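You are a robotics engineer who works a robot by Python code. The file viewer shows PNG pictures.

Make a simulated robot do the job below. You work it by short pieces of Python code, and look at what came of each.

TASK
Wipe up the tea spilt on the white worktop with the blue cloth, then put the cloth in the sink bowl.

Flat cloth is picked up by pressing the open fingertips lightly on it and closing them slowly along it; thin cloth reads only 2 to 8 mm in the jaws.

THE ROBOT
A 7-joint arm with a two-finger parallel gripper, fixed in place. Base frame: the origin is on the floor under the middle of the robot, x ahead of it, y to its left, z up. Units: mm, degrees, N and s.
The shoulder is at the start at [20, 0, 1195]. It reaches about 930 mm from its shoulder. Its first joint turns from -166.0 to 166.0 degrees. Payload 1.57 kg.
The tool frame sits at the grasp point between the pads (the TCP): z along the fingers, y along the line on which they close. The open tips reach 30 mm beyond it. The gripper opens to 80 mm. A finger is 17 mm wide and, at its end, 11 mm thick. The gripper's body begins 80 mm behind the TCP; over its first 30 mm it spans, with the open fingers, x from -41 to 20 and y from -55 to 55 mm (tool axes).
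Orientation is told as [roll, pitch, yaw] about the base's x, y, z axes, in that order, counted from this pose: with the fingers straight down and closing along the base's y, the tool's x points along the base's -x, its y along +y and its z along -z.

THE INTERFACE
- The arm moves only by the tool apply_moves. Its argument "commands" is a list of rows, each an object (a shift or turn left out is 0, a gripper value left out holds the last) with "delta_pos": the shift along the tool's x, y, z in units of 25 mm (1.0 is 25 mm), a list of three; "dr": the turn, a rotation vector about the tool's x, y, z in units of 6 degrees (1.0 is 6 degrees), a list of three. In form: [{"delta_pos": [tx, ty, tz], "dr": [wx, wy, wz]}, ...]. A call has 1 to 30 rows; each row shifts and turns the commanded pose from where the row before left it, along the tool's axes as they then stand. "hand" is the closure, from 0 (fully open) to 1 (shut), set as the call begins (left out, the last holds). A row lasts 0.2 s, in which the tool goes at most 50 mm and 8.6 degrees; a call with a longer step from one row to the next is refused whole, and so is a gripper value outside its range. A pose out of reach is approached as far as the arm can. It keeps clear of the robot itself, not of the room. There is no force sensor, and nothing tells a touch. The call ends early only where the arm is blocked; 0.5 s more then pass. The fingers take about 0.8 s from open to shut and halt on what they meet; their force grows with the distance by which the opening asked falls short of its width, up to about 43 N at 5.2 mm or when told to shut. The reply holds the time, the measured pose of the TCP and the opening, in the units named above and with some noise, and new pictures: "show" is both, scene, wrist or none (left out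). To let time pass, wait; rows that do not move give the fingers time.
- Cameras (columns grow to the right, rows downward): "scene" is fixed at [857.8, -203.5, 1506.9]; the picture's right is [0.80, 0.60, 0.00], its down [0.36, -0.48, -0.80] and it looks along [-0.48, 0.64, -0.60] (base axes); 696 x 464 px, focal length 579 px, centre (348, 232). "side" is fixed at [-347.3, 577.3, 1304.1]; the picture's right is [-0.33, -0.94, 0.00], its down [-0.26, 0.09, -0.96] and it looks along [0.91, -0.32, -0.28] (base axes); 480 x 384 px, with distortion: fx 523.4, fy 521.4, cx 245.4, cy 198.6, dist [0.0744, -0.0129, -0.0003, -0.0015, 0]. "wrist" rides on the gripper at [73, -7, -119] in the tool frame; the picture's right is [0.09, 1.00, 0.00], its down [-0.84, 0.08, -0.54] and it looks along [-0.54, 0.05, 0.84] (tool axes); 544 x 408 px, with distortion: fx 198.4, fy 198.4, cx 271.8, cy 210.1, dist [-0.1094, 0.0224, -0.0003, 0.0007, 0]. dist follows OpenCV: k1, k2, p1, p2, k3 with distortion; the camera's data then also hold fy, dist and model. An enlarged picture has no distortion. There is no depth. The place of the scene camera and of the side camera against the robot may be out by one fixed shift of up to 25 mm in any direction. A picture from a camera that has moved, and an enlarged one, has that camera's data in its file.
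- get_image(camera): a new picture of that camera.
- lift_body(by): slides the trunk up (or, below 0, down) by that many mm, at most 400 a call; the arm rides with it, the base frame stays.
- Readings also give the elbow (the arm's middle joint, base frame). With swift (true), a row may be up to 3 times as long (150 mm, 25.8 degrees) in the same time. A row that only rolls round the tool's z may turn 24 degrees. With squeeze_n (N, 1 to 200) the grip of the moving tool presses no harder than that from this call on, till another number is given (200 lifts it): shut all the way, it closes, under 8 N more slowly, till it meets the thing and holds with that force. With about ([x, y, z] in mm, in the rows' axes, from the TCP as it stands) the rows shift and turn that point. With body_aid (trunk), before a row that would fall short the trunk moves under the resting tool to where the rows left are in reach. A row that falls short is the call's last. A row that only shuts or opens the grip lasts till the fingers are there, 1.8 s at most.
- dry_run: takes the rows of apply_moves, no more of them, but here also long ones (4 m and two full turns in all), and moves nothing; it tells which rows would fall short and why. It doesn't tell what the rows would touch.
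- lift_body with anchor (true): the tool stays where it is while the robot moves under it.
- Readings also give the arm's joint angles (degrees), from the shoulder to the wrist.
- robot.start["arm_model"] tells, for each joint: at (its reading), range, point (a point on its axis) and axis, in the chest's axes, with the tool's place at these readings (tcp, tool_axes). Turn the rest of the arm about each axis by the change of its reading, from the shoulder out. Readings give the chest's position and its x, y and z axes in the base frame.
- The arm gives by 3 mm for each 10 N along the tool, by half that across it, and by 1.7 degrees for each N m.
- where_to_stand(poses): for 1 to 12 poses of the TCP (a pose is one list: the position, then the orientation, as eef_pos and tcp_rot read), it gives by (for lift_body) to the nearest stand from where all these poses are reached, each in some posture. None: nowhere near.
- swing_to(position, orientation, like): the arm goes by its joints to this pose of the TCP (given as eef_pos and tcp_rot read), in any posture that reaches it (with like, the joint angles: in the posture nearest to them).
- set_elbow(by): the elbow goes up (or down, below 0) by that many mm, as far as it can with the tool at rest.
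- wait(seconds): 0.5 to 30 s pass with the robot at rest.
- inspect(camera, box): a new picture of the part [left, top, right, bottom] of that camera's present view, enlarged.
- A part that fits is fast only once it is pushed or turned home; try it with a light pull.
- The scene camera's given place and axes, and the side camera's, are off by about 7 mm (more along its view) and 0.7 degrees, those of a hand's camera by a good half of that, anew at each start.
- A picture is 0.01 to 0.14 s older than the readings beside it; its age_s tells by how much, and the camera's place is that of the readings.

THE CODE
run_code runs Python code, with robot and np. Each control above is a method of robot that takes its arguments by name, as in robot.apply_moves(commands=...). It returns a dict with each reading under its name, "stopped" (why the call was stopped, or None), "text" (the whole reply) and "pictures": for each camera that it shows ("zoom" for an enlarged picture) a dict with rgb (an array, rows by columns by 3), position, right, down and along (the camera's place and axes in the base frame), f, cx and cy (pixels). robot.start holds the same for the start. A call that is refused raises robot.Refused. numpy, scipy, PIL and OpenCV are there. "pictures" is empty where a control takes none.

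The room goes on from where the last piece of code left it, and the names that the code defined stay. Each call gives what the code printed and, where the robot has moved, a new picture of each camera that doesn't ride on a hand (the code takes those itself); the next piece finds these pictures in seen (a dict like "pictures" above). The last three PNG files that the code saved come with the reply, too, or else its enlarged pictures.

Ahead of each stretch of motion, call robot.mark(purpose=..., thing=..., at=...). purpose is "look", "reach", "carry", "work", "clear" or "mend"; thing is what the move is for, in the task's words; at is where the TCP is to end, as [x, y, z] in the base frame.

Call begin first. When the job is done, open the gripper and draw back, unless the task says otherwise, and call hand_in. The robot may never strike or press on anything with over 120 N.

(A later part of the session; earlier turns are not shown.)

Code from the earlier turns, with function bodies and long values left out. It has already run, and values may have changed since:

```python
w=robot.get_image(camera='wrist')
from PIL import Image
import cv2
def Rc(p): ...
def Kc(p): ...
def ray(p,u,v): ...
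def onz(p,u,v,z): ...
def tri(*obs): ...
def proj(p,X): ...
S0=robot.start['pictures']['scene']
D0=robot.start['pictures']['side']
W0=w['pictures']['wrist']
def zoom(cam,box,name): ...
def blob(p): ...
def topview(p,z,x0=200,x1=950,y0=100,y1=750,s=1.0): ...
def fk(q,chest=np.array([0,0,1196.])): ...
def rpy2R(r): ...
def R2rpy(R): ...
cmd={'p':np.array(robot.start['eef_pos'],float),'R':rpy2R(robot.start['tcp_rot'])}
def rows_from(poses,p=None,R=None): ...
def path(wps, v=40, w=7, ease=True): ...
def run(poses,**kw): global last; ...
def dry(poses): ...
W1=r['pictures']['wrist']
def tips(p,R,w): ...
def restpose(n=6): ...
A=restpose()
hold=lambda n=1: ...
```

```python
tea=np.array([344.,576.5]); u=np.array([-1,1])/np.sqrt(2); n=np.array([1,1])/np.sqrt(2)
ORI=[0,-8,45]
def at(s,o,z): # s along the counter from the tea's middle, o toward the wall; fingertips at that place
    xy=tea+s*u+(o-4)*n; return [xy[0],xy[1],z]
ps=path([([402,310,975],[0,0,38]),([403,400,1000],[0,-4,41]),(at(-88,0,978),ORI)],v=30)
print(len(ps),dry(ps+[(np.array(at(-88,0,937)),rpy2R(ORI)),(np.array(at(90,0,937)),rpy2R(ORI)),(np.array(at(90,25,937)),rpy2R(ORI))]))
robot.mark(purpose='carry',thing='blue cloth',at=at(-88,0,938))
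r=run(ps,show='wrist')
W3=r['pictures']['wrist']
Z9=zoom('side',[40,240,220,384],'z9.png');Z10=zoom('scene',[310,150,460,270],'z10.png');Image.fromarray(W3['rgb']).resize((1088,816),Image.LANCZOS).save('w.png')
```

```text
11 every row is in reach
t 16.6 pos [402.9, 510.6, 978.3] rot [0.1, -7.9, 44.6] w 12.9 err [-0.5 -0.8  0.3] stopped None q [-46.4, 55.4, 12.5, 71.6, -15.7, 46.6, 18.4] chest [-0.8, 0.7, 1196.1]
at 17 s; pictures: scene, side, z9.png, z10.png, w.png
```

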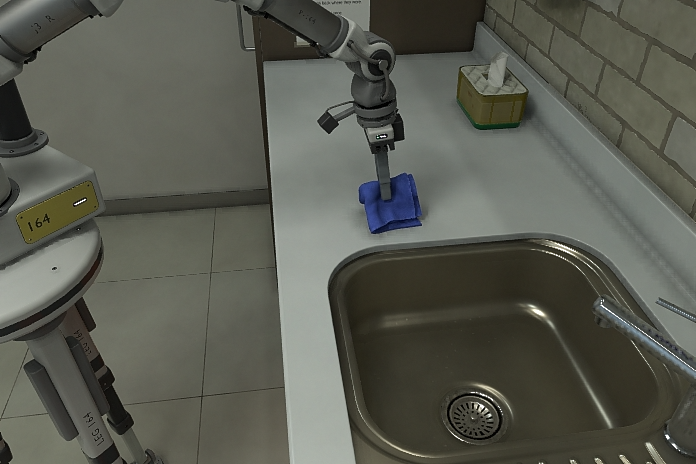

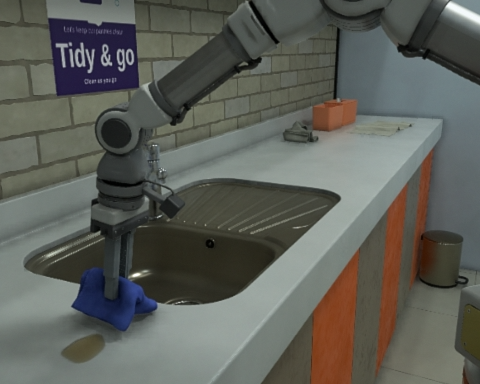

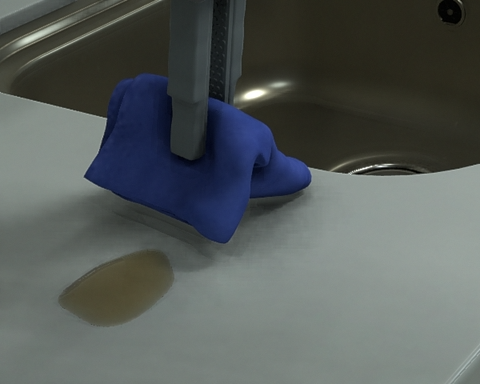

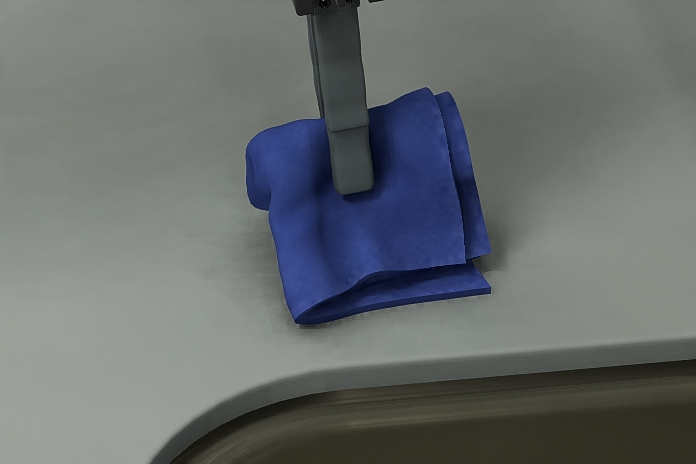

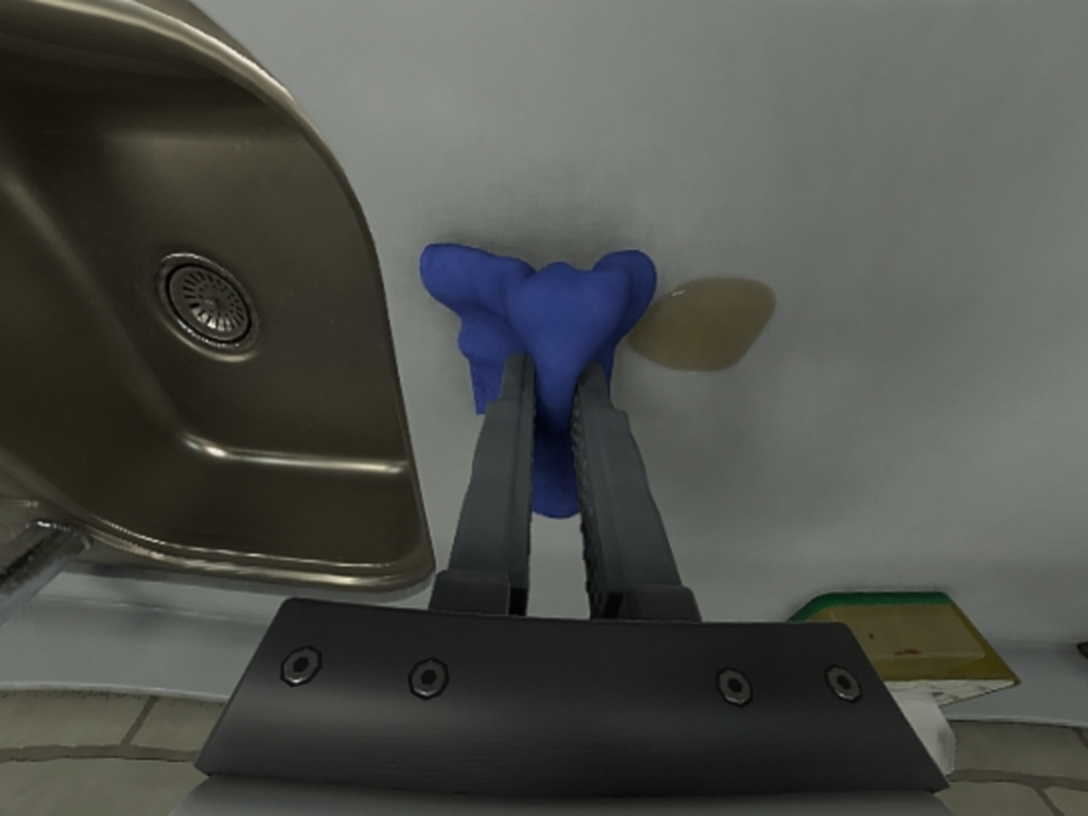

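```python
print('tea by wrist',onz(W3,352,162,900).round(1))
robot.mark(purpose='work',thing='wipe the tea with the blue cloth',at=at(85,0,938))
r=run(path([(at(-86,0,938.5),ORI)],v=12))
Z9=zoom('side',[40,240,220,384],'z9.png');Z10=zoom('scene',[310,150,460,270],'z10.png')
```

```text
tea by wrist [344.8 564.9 900. ]
t 18.5 pos [402.3, 514.6, 940.7] rot [0.2, -8.3, 45.2] w 12.8 err [0.3 1.7 2.2] stopped None q [-47.1, 59.1, 11.8, 71.2, -16.3, 43.1, 18.7] chest [-1.0, 0.4, 1196.1]
at 18 s; pictures: scene, side, z9.png, z10.png
```

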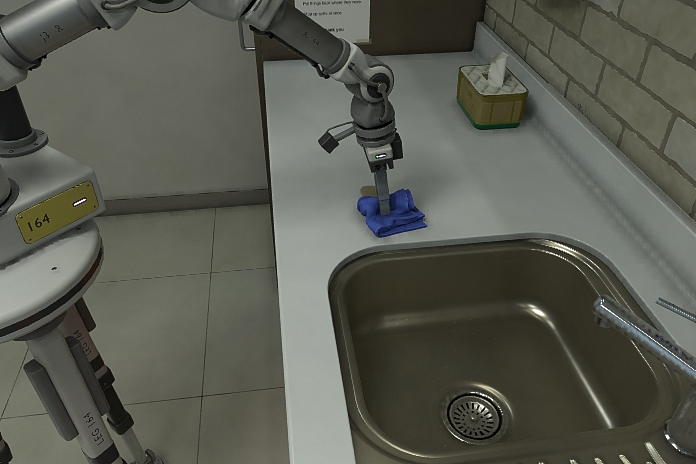

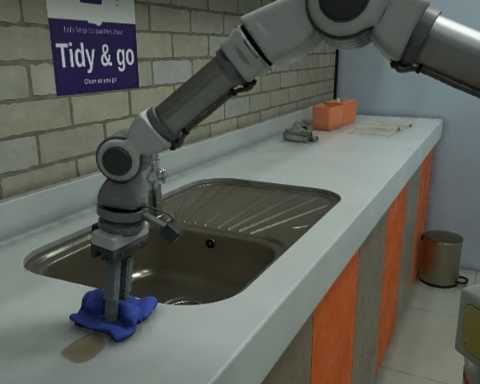

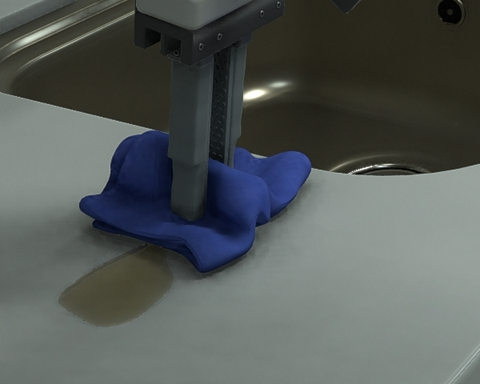

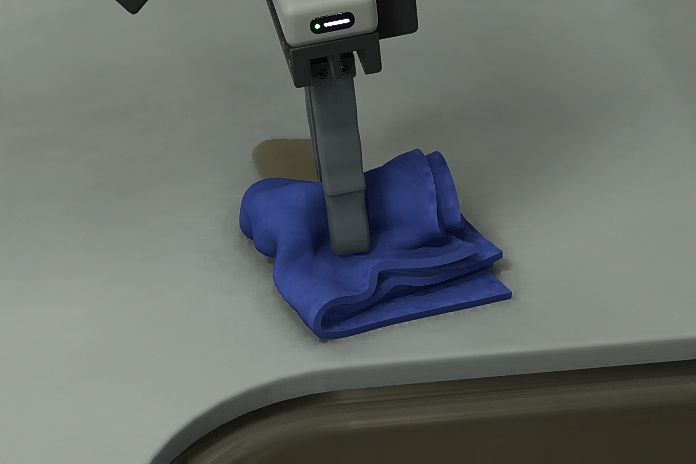

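```python
r=run(path([(at(-40,-5,938.5),ORI),(at(85,-5,938.5),ORI)],v=8),show='wrist')
W4=r['pictures']['wrist']
Z9=zoom('side',[0,240,180,384],'z9.png');Z10=zoom('scene',[300,130,450,250],'z10.png');Image.fromarray(W4['rgb']).resize((1088,816),Image.LANCZOS).save('w.png')
```

```text
t 23.6 pos [277.0, 628.8, 942.0] rot [0.0, -8.2, 45.1] w 12.8 err [-0.5 -1.4  3.5] stopped None q [-64.3, 66.3, 10.1, 55.3, -15.8, 52.1, 31.6] chest [-0.9, 0.4, 1196.1]
at 24 s; pictures: scene, side, z9.png, z10.png, w.png
```

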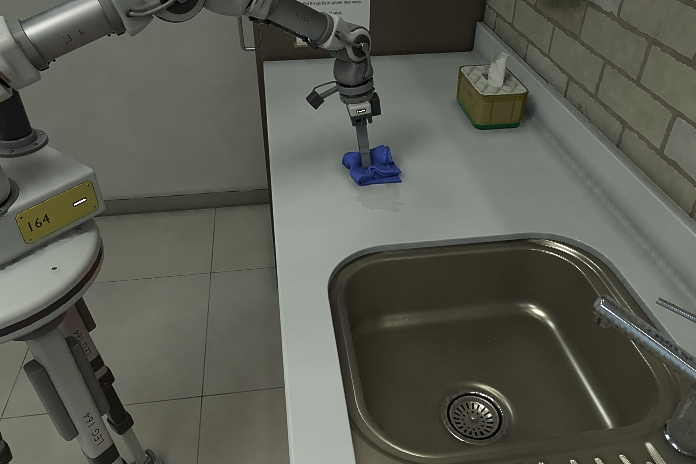

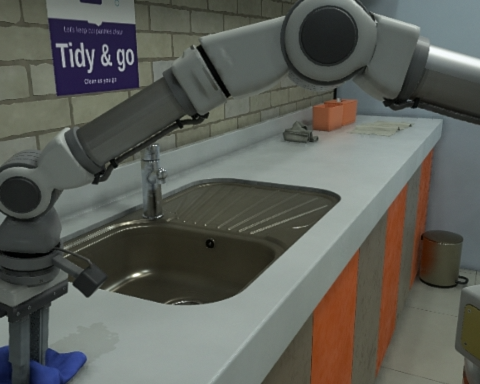

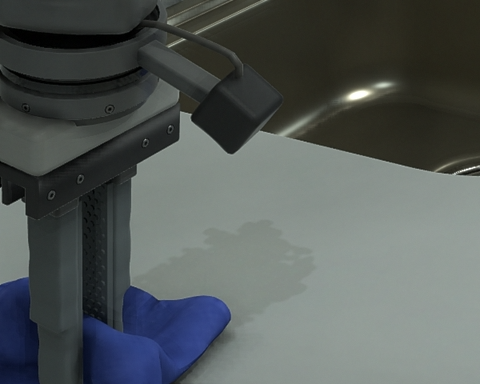

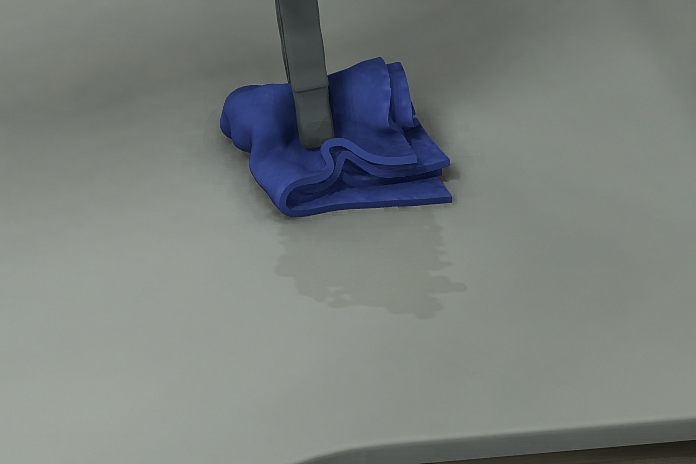

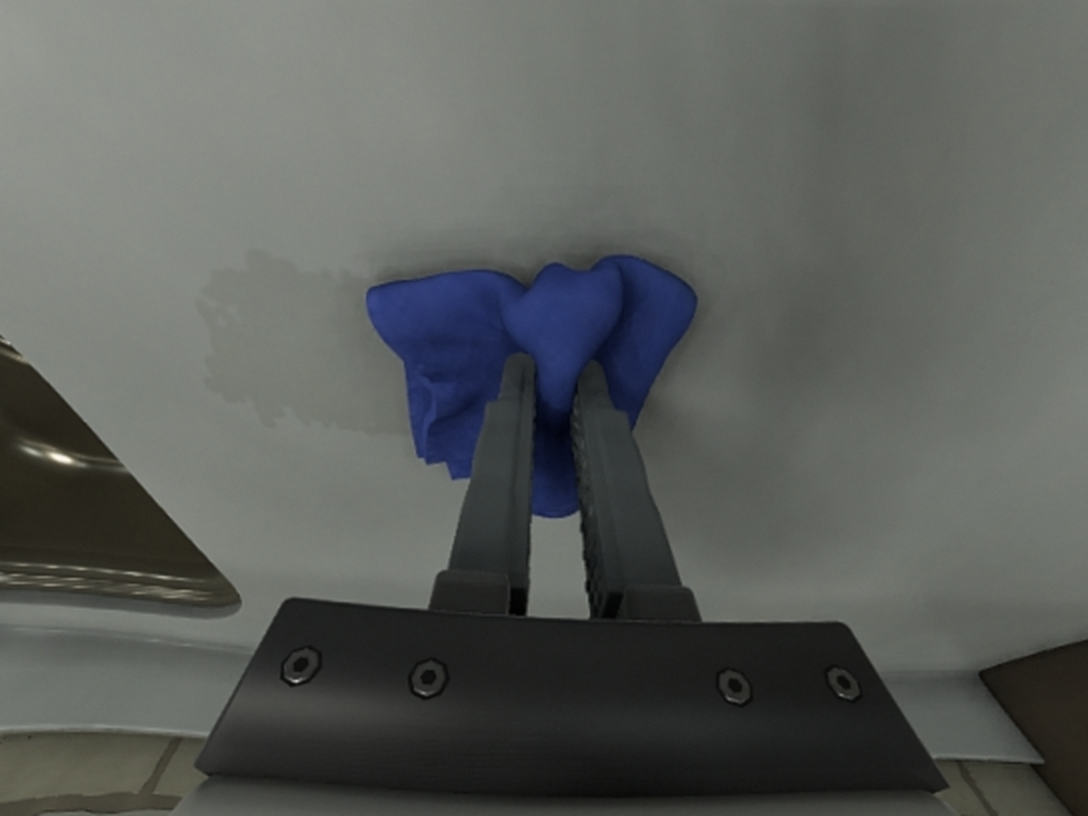

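```python
def sview(p,z=900,s0=-160,s1=200,o0=-110,o1=110,k=2.5,gain=4):
    ss=np.arange(s0,s1,1/k);oo=np.arange(o0,o1,1/k);Sg,Og=np.meshgrid(ss,oo)
    P=np.c_[tea+Sg.reshape(-1,1)*u+Og.reshape(-1,1)*n,np.full(Sg.size,z)]
    uv=proj(p,P).reshape(Sg.shape+(2,)).astype(np.float32)
    im=cv2.remap(np.ascontiguousarray(p['rgb']),uv[...,0],uv[...,1],cv2.INTER_LINEAR).astype(float)
    m=np.median(im[im.sum(2)>150],0); im=np.clip((im-m)*gain+150,0,255).astype(np.uint8)
    for s in range(-150,s1,50):
        x=int((s-s0)*k);cv2.line(im,(x,0),(x,12),(255,0,0),1);cv2.putText(im,str(s),(x+2,24),0,.45,(255,0,0),1)
    for o in range(-100,o1,25):
        y=int((o-o0)*k);cv2.line(im,(0,y),(12,y),(255,0,0),1);cv2.putText(im,str(o),(14,y+4),0,.45,(255,0,0),1)
    return im
Image.fromarray(sview(W4)).save('a.png');Image.fromarray(sview(Z10)).save('b.png')
a=Z10['rgb'].astype(float);print(a[250:280,340:400].mean((0,1)),a[250:280,480:520].mean((0,1)),a[250:280,220:260].mean((0,1)))
```

```text
[131.78388889 137.79222222 129.20888889] [131.41416667 137.91416667 130.33666667] [146.11583333 152.64333333 145.7725    ]
at 24 s; pictures: a.png, b.png
```

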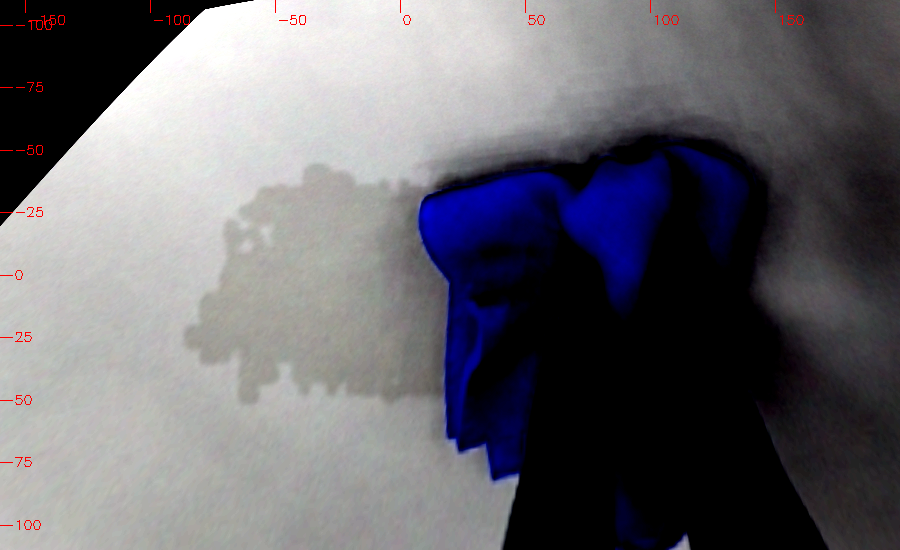

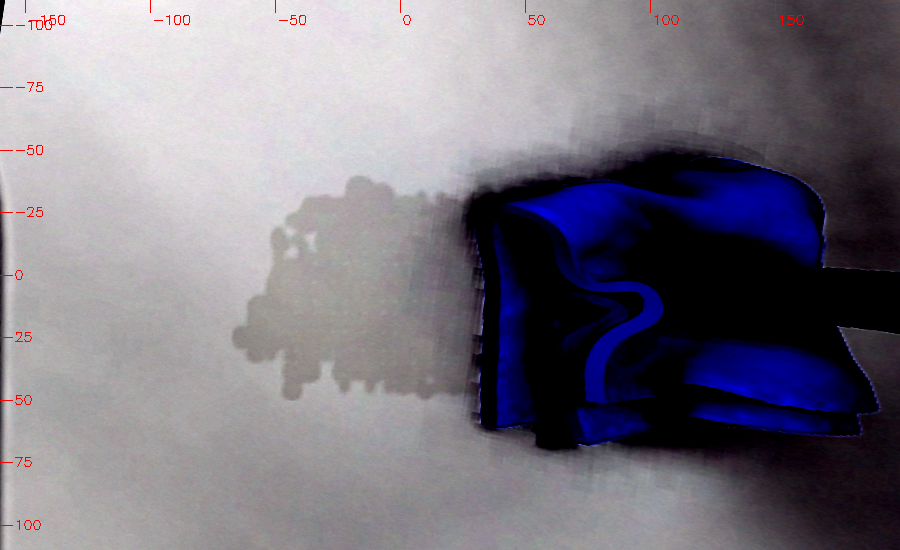

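```python
robot.mark(purpose='work',thing='wipe the tea with the blue cloth',at=at(-95,-3,938.5))
r=run(path([(at(-95,-3,938.5),ORI)],v=8),show='wrist')
W5=r['pictures']['wrist']
Z9=zoom('side',[0,240,180,384],'z9.png');Z10=zoom('scene',[300,130,450,250],'z10.png');Image.fromarray(sview(W5)).save('a.png')
```

```text
t 28.9 pos [403.7, 507.8, 941.8] rot [0.3, -8.3, 45.2] w 12.8 err [-2.5  3.4  3.3] stopped None q [-46.6, 58.4, 11.4, 72.5, -15.6, 42.3, 17.6] chest [-1.1, 0.6, 1196.1]
at 29 s; pictures: scene, side, z9.png, z10.png, a.png
```

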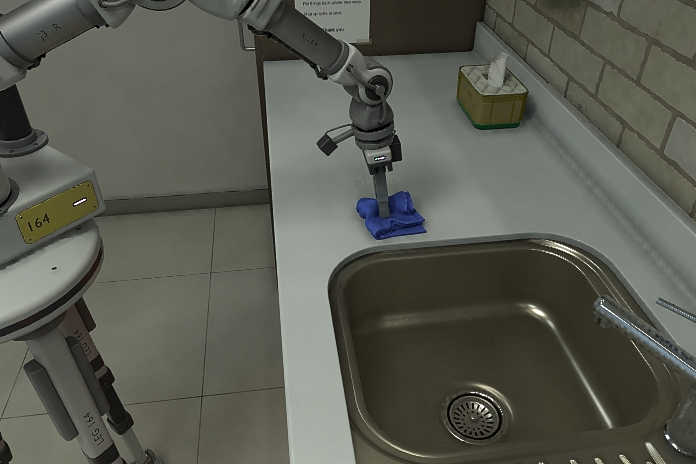

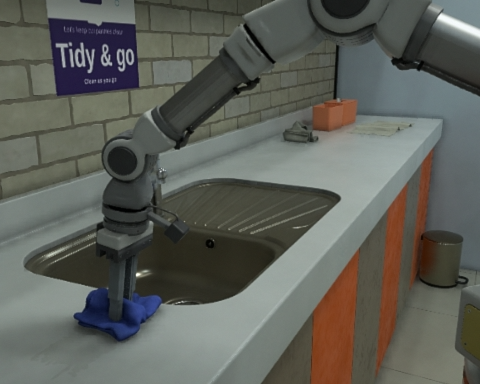

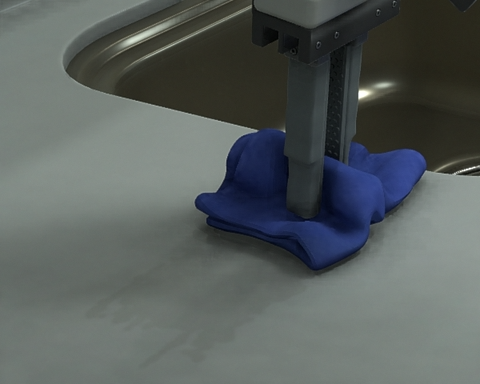

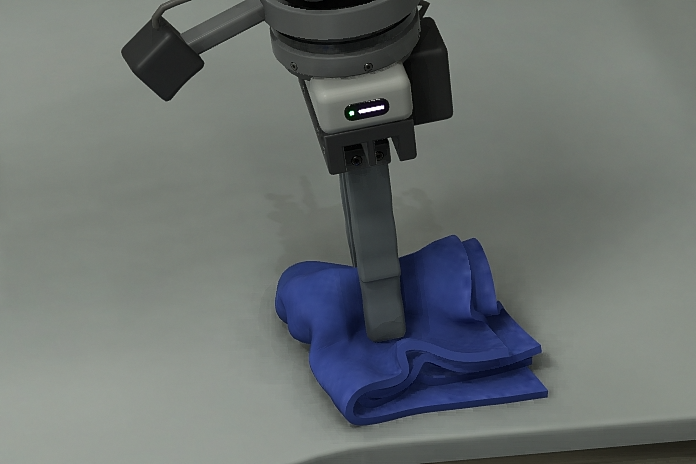

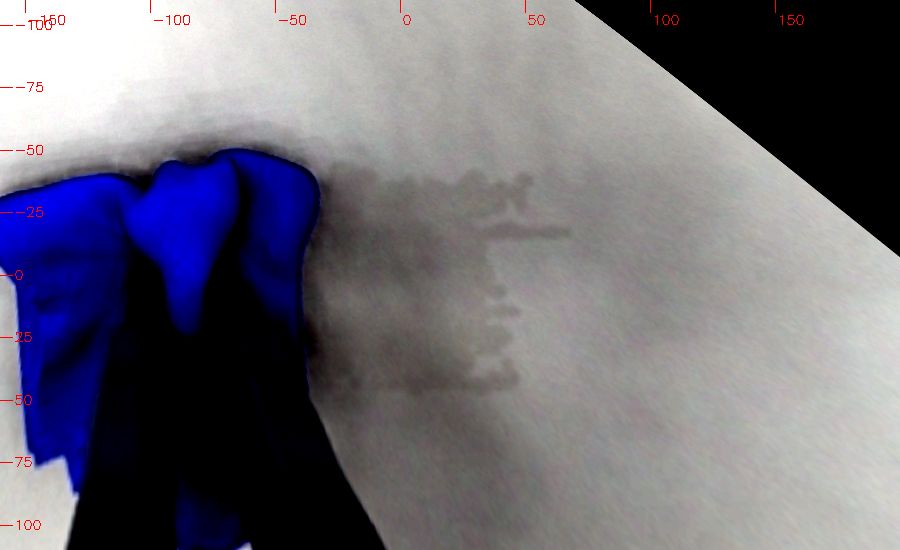

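```python
def avgpic(cam,box=None,N=6):
    ps=[(robot.inspect(camera=cam,box=box)['pictures']['zoom'] if box else robot.get_image(camera=cam)['pictures'][cam]) for i in range(N)]
    p=dict(ps[0]);p['rgb']=np.mean([q['rgb'] for q in ps],0).astype(np.float32);return p
def samp(p,s0,s1,o0,o1):
    Sg,Og=np.meshgrid(np.arange(s0,s1,.5),np.arange(o0,o1,.5))
    P=np.c_[tea+Sg.reshape(-1,1)*u+Og.reshape(-1,1)*n,np.full(Sg.size,900)]
    uv=proj(p,P).reshape(Sg.shape+(2,)).astype(np.float32)
    return cv2.remap(np.ascontiguousarray(p['rgb']).astype(np.float32),uv[...,0],uv[...,1],cv2.INTER_LINEAR).mean((0,1))
print('after 1',samp(W4,-25,-5,-32,-27)/samp(W4,-25,-5,-48,-43),samp(W4,-25,-5,36,41)/samp(W4,-25,-5,53,58))
print('after 2',samp(W5,0,25,-32,-27)/samp(W5,0,25,-48,-43),samp(W5,0,25,36,41)/samp(W5,0,25,53,58))
Za=avgpic('wrist',[290,120,420,240]);Image.fromarray(sview(Za,gain=6)).save('a.png')
robot.wait(seconds=15)
Zb=avgpic('wrist',[290,120,420,240]);Image.fromarray(sview(Zb,gain=6)).save('b.png')
for p in (Za,Zb):print(samp(p,0,25,-32,-27)/samp(p,0,25,-48,-43),samp(p,0,25,36,41)/samp(p,0,25,53,58))
Image.fromarray(Zb['rgb'].astype(np.uint8)).save('c.png')
```

```text
after 1 [0.92559063 0.9244235  0.9114794 ] [0.9397518 0.9391461 0.9296822]
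after 2 [0.9118986  0.9097267  0.90029436] [0.9907105 0.9893019 0.9834182]
[0.912395   0.9074006  0.89919806] [1.0011884 1.0005527 0.9950006]
[0.9500211  0.948416   0.94563794] [1.0443163 1.0443871 1.0476136]
at 44 s; pictures: scene, side, a.png, b.png, c.png
```

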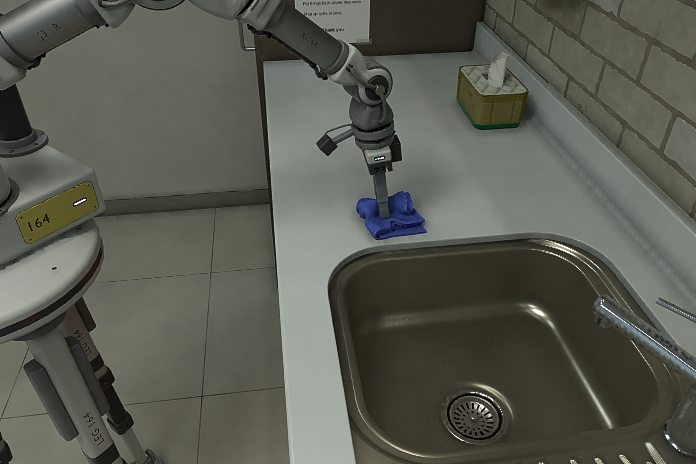

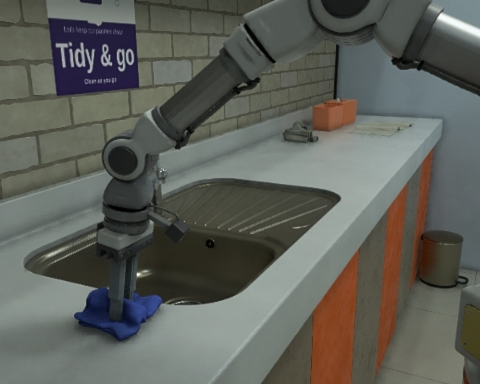

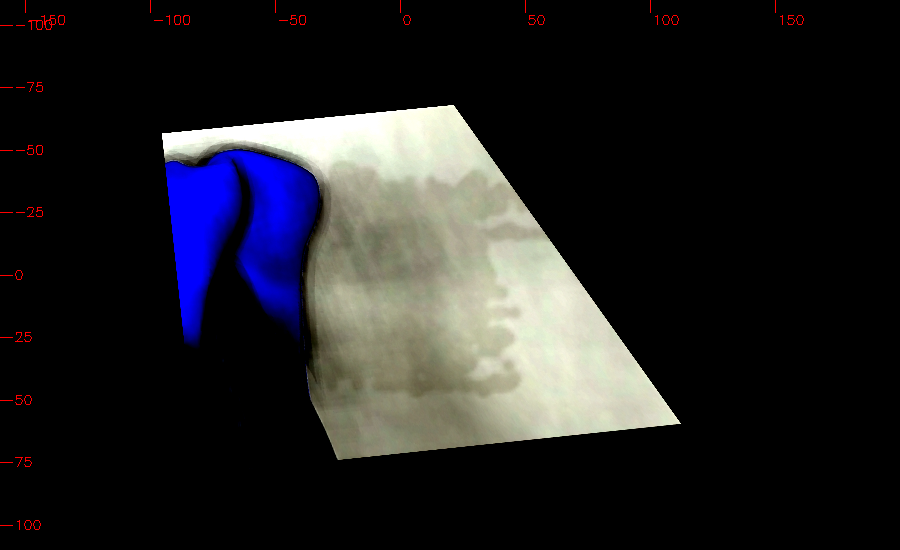

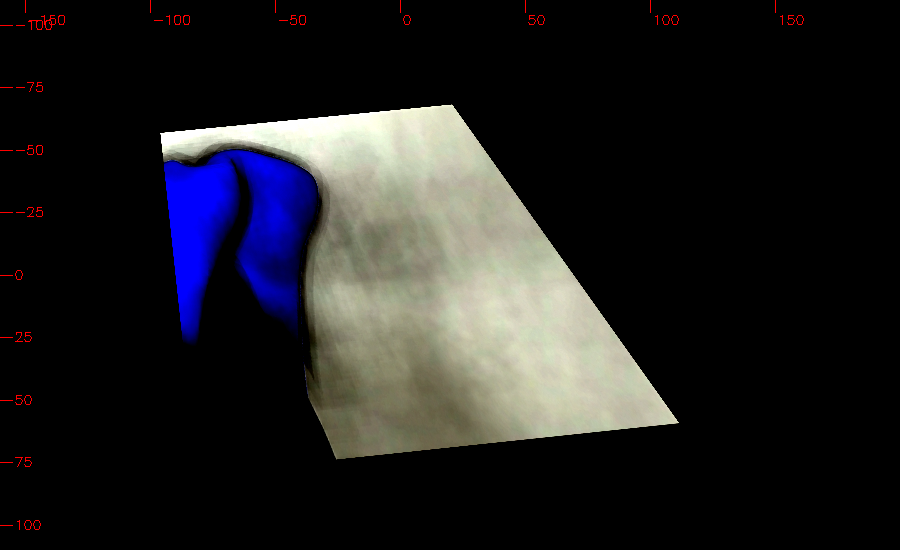

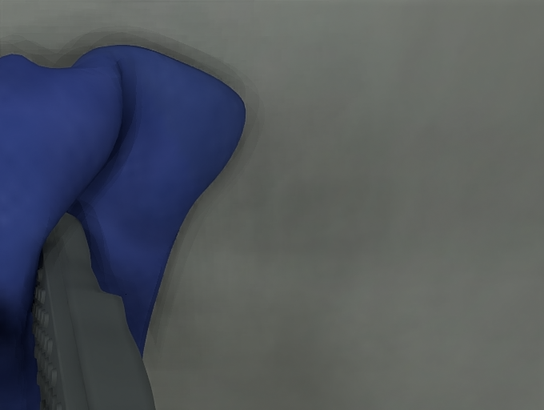

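```python
Wn=robot.get_image(camera='wrist')['pictures']['wrist'];Image.fromarray(Wn['rgb']).resize((1088,816),Image.LANCZOS).save('w.png')
print('drain',tri((W3,104,151),(W0,325,214)),tri((W3,104,151),(S0,474,416)),tri((W3,104,151),(W0,325,214),(W1,205,240)))
Image.fromarray(topview(W3,755,450,850,200,600,1.5)).save('a.png')
OS=[0,-20,45]
p_lift=[408,506,985]
ps=path([(p_lift,ORI),([520,460,1005],[0,-14,45]),([605,418,960],OS),([614,413,812],OS)],v=30)
print(len(ps),dry(ps))
```

```text
drain (array([702. , 336.2, 737.9]), [1.8, 1.8]) (array([689.5, 341.7, 750.8]), [3.1, 3.1]) (array([693.2, 343.2, 747.2]), [5.3, 10.6, 14.4])
17 every row is in reach
at 44 s; pictures: scene, side, w.png, a.png
```

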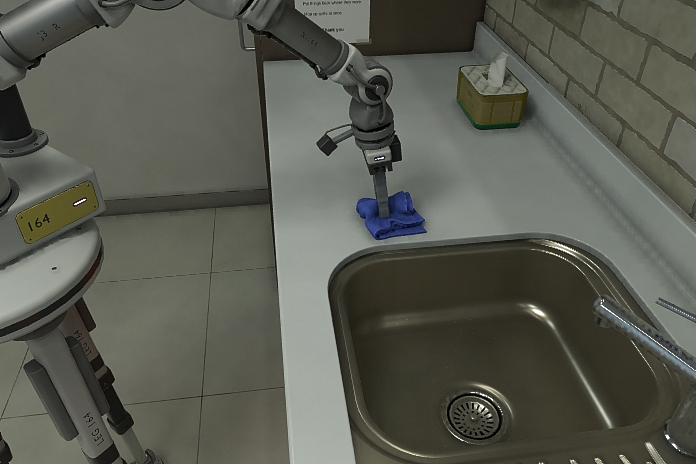

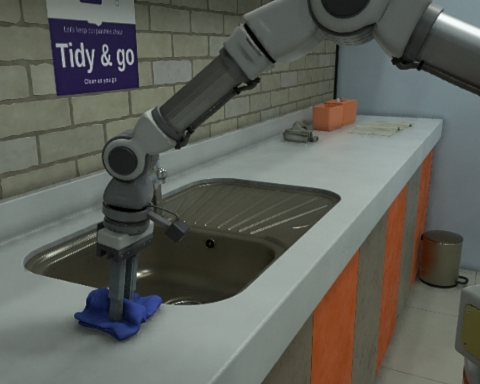

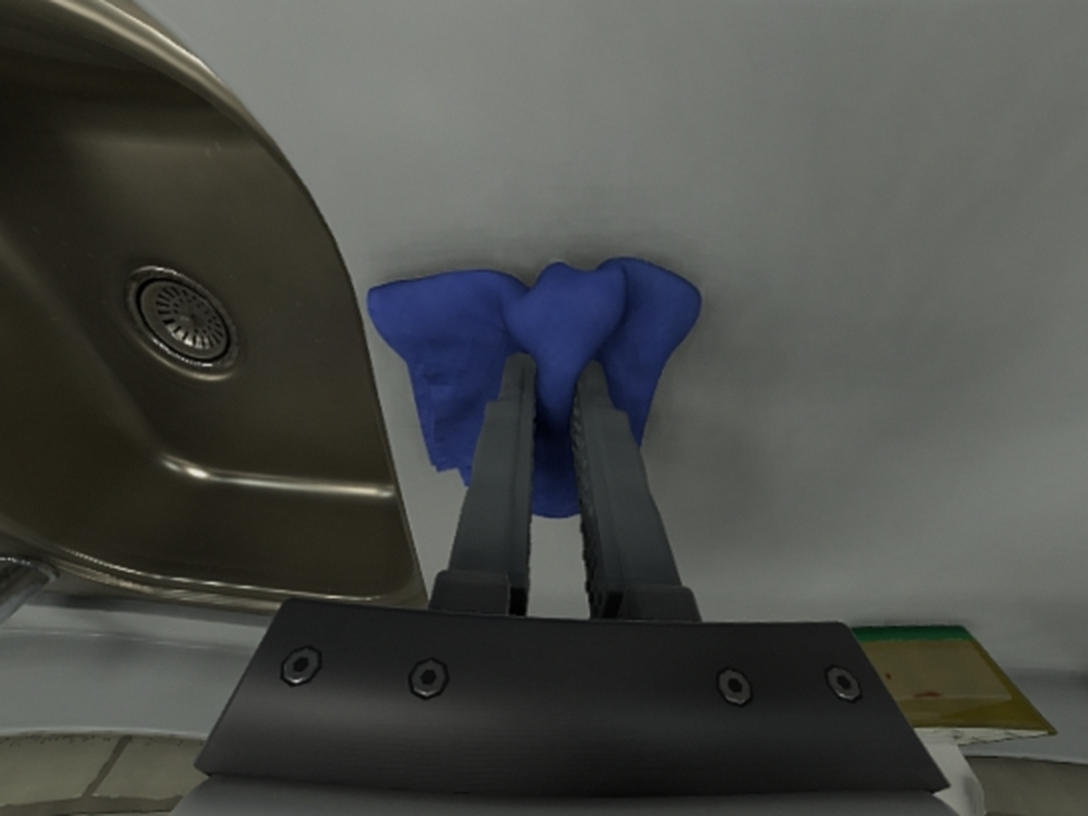

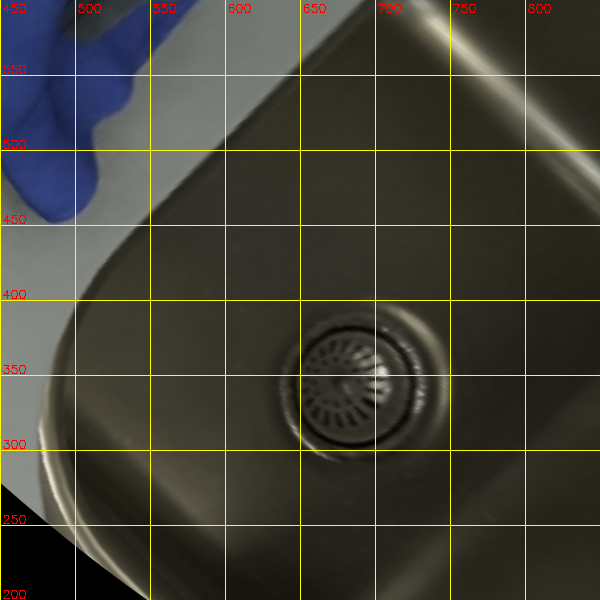

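```python
robot.mark(purpose='carry',thing='blue cloth to the sink bowl',at=[614,413,812])
r=run(path([([412,503,982],ORI),([520,460,1005],[0,-14,45]),([605,418,965],OS)],v=30),show='wrist')
W6=r['pictures']['wrist'];Image.fromarray(W6['rgb']).resize((1088,816),Image.LANCZOS).save('w.png')
Z9=zoom('side',[0,260,180,384],'z9.png');Z10=zoom('scene',[300,130,470,255],'z10.png')
```

```text
t 46.7 pos [604.5, 419.2, 964.7] rot [0.0, -20.1, 44.9] w 12.8 err [-0.5  1.2 -0.3] stopped None q [-27.4, 64.1, 15.0, 58.5, -14.3, 39.1, -3.7] chest [-0.8, 0.7, 1196.1]
at 48 s; pictures: scene, side, w.png, z9.png, z10.png
```

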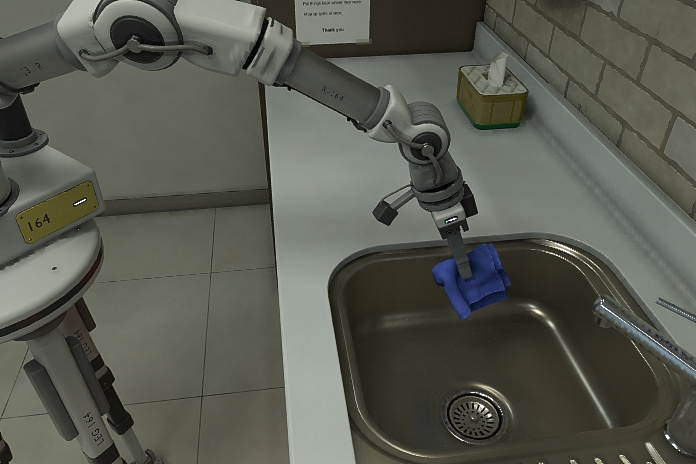

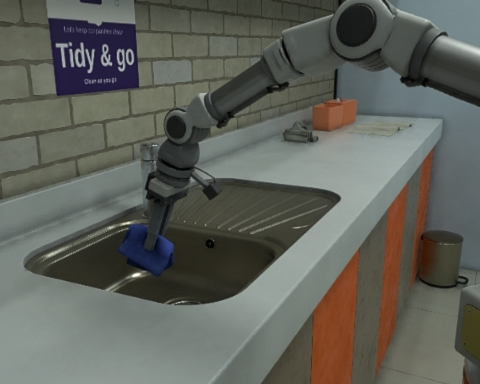

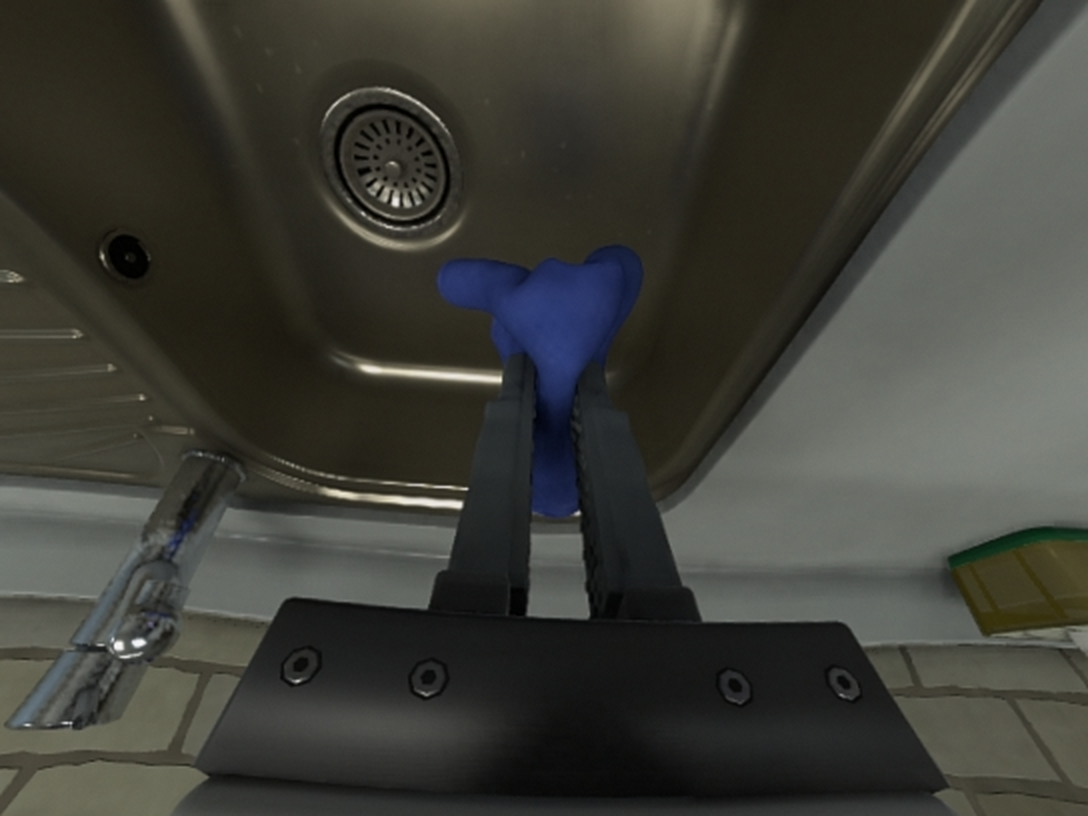

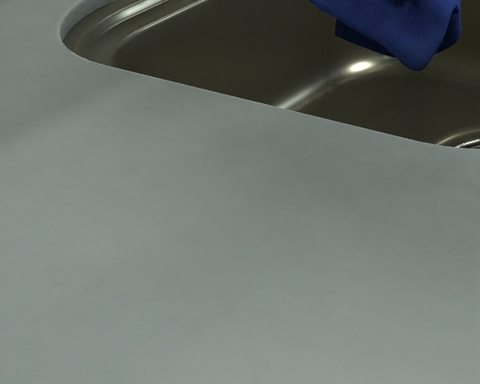

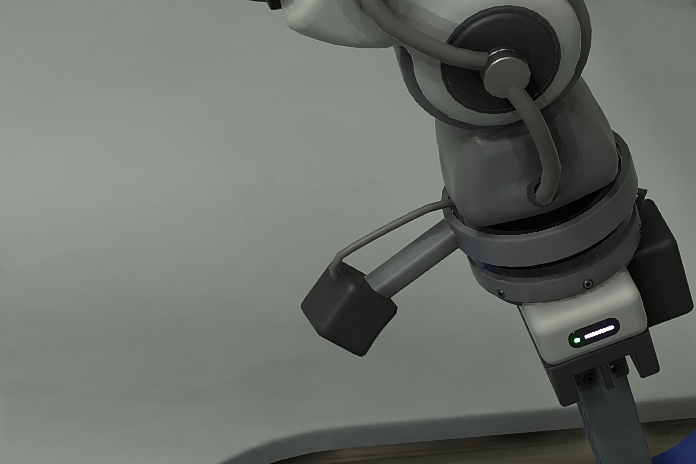

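```python
Image.fromarray(np.vstack([sview(Z10,gain=6,k=2),sview(Z9,gain=6,k=2)])).save('a.png')
Image.fromarray(np.vstack([sview(S0,gain=6,k=2),sview(D0,gain=6,k=2)])).save('b.png')
print('drain',tri((W6,196,84),(W3,103,151)),tri((W6,196,84),(S0,472,413)))
```

```text
drain (array([689.5, 338.2, 749.6]), [0.3, 0.3]) (array([686.7, 339.9, 758.8]), [2.2, 2.2])
at 48 s; pictures: a.png, b.png
```

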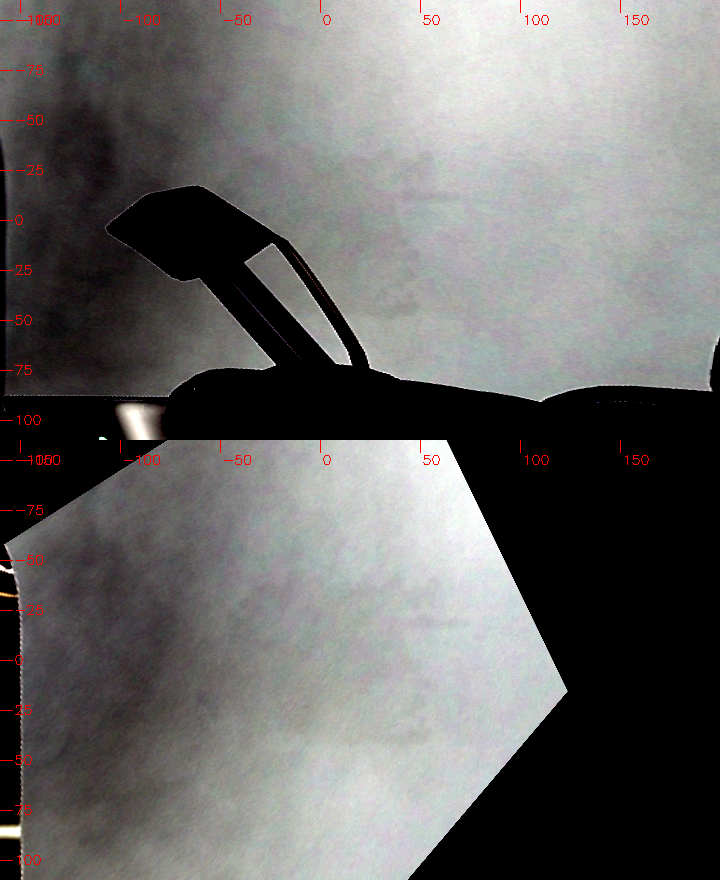

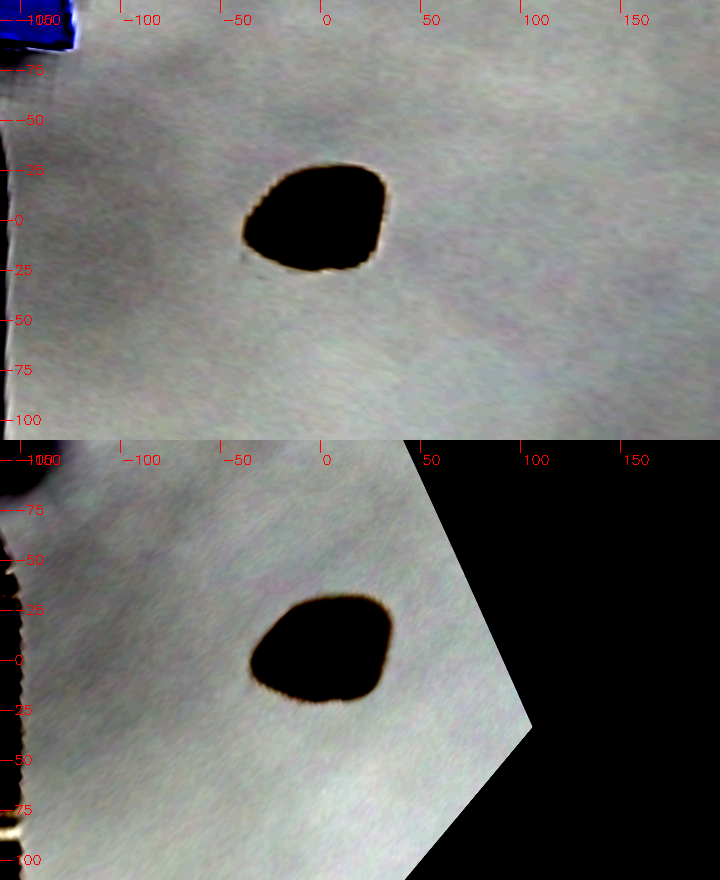

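```python
r=run(path([([614,413,810],OS)],v=25),show='wrist')
W7=r['pictures']['wrist'];Image.fromarray(W7['rgb']).resize((1088,816),Image.LANCZOS).save('w.png')
Z10=zoom('scene',[340,240,560,440],'z10.png')
```

```text
t 49.7 pos [612.8, 414.4, 809.3] rot [0.0, -20.1, 44.9] w 12.8 err [-1.2  1.4 -0.7] stopped None q [-28.3, 83.3, 13.9, 46.2, -15.0, 32.1, -6.0] chest [-0.8, 0.7, 1196.1]
at 50 s; pictures: scene, side, w.png, z10.png
```

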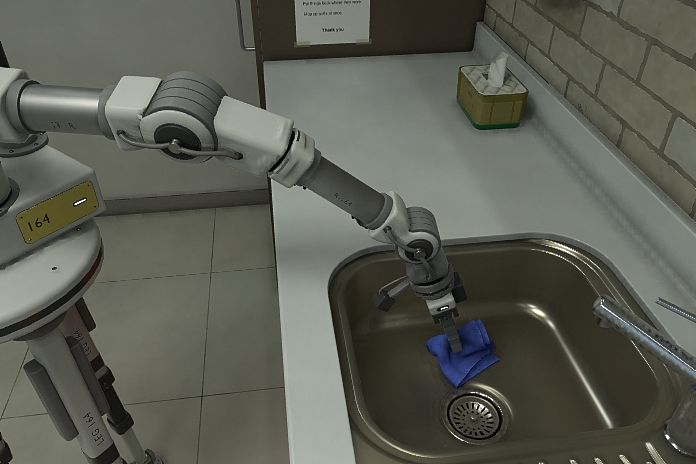

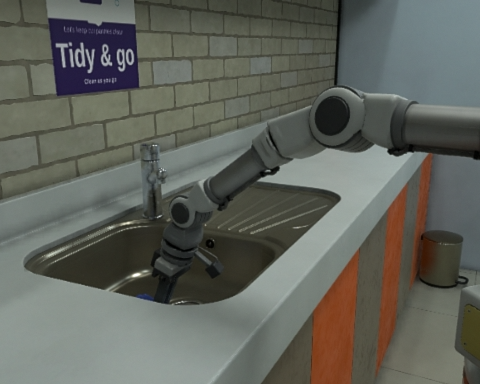

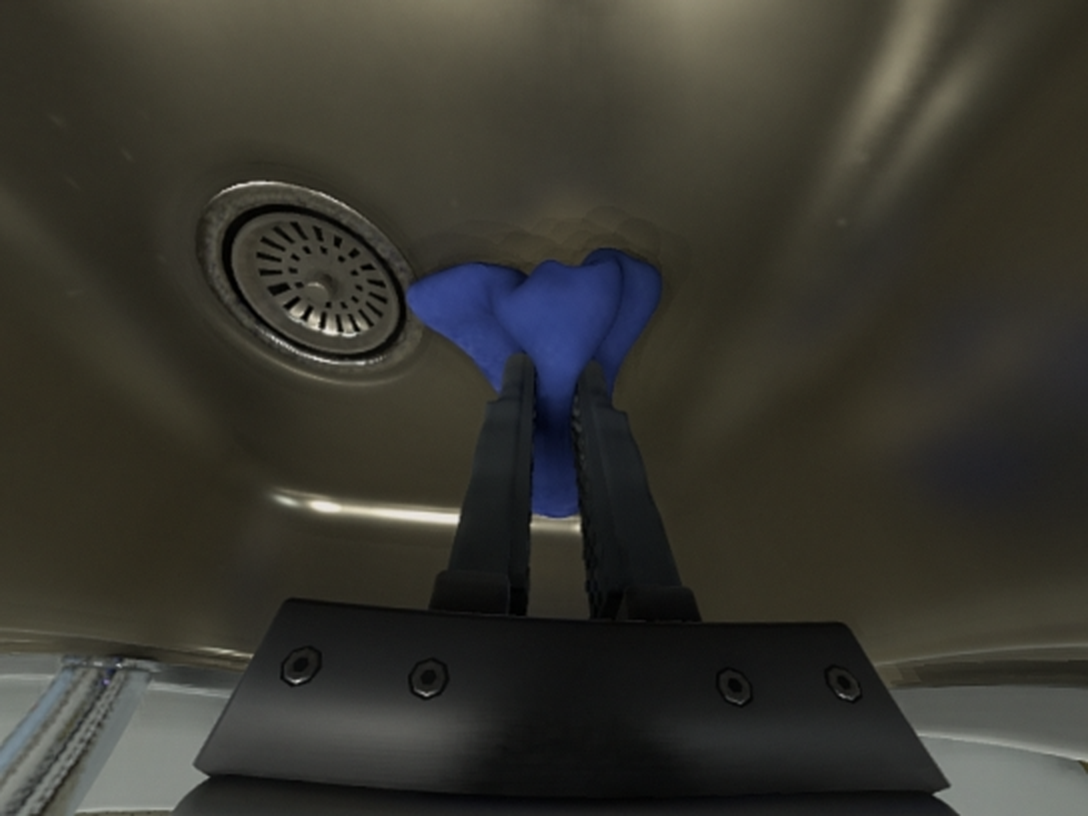

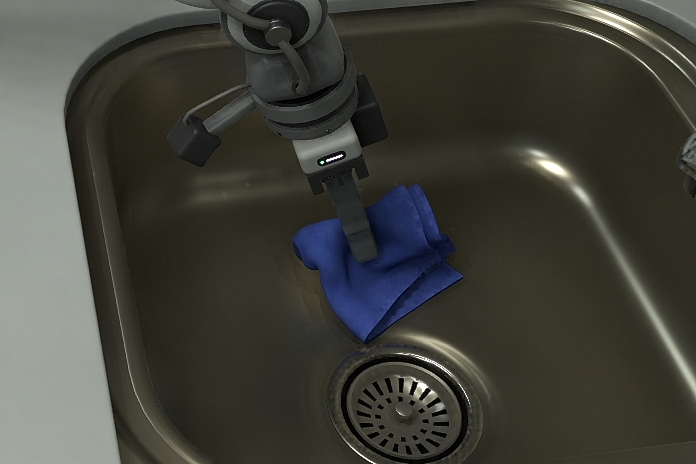

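```python
robot.mark(purpose='clear',thing='blue cloth',at=[500,320,1080])
r=run(hold(),hand=0)
ps=path([([600,402,880],OS),([575,380,990],[0,-14,45]),([500,320,1080],[0,-5,42])],v=35)
r=run(ps,show='wrist')
W8=r['pictures']['wrist'];Image.fromarray(W8['rgb']).resize((1088,816),Image.LANCZOS).save('w.png')
Z10=zoom('scene',[340,240,560,440],'z10.png');Z9=zoom('side',[0,260,180,384],'z9.png')
```

```text
t 50.9 pos [613.4, 413.4, 811.4] rot [0.0, -20.0, 44.9] w 79.8 err [-0.6  0.4  1.4] stopped None q [-28.3, 83.1, 13.8, 46.4, -15.0, 32.1, -5.8] chest [-0.8, 0.7, 1196.1]
t 53.8 pos [499.6, 318.8, 1080.1] rot [-0.1, -5.3, 42.2] w 79.8 err [-0.4 -1.2  0.1] stopped None q [-22.2, 39.2, 17.0, 84.0, -12.5, 53.4, -0.1] chest [-0.6, 0.6, 1193.8]
at 54 s; pictures: scene, side, w.png, z10.png, z9.png
```

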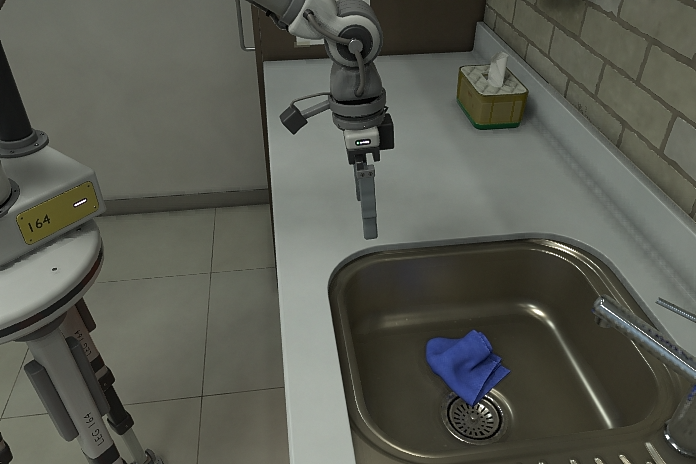

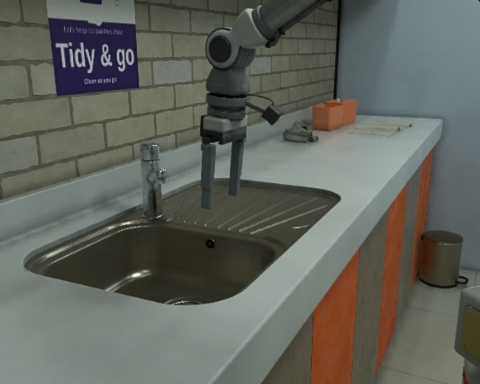

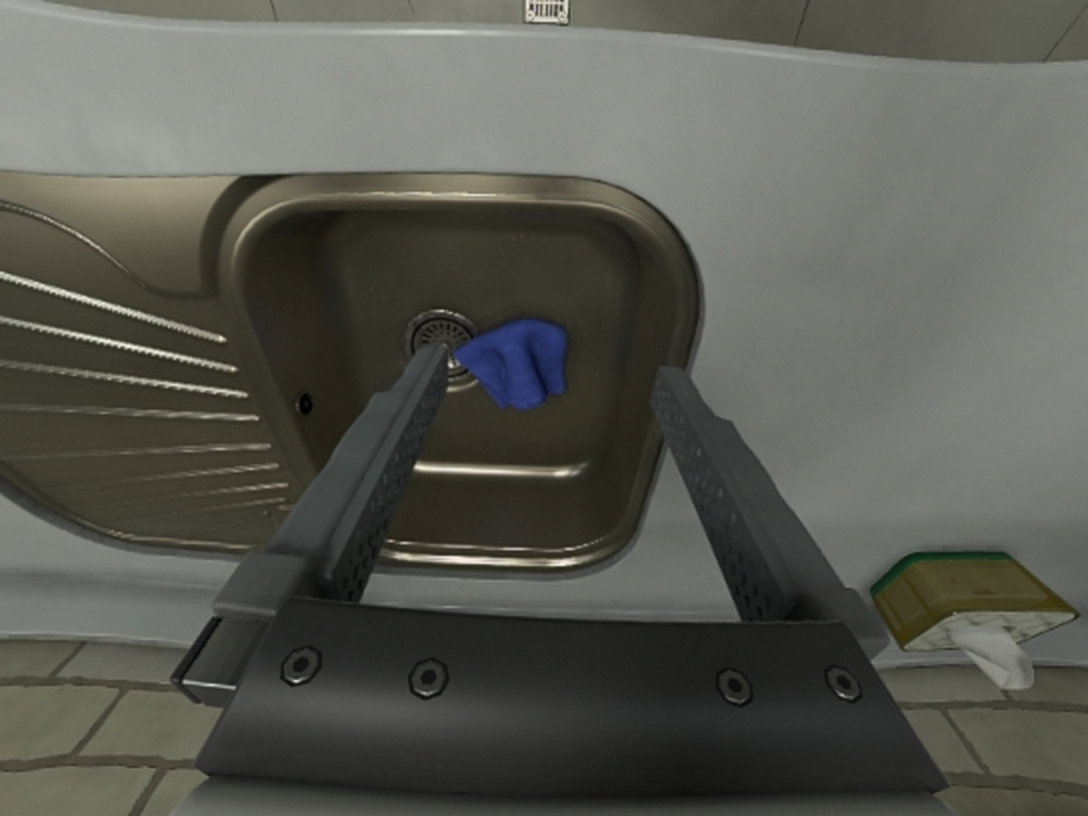

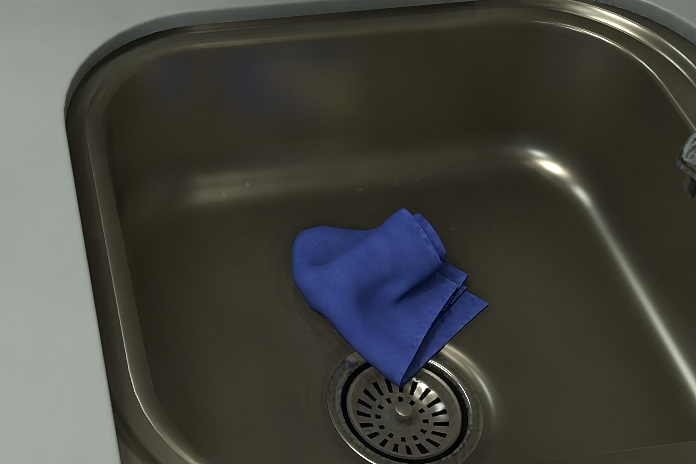

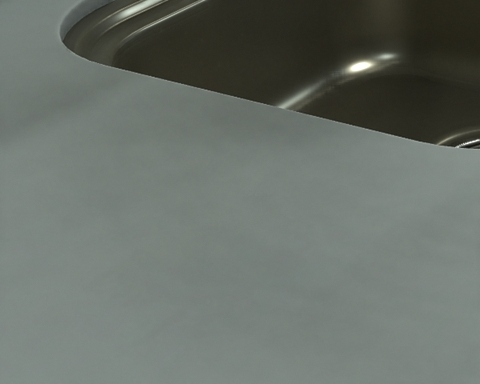

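Request:
hand_in()

```text
Handed in.
```

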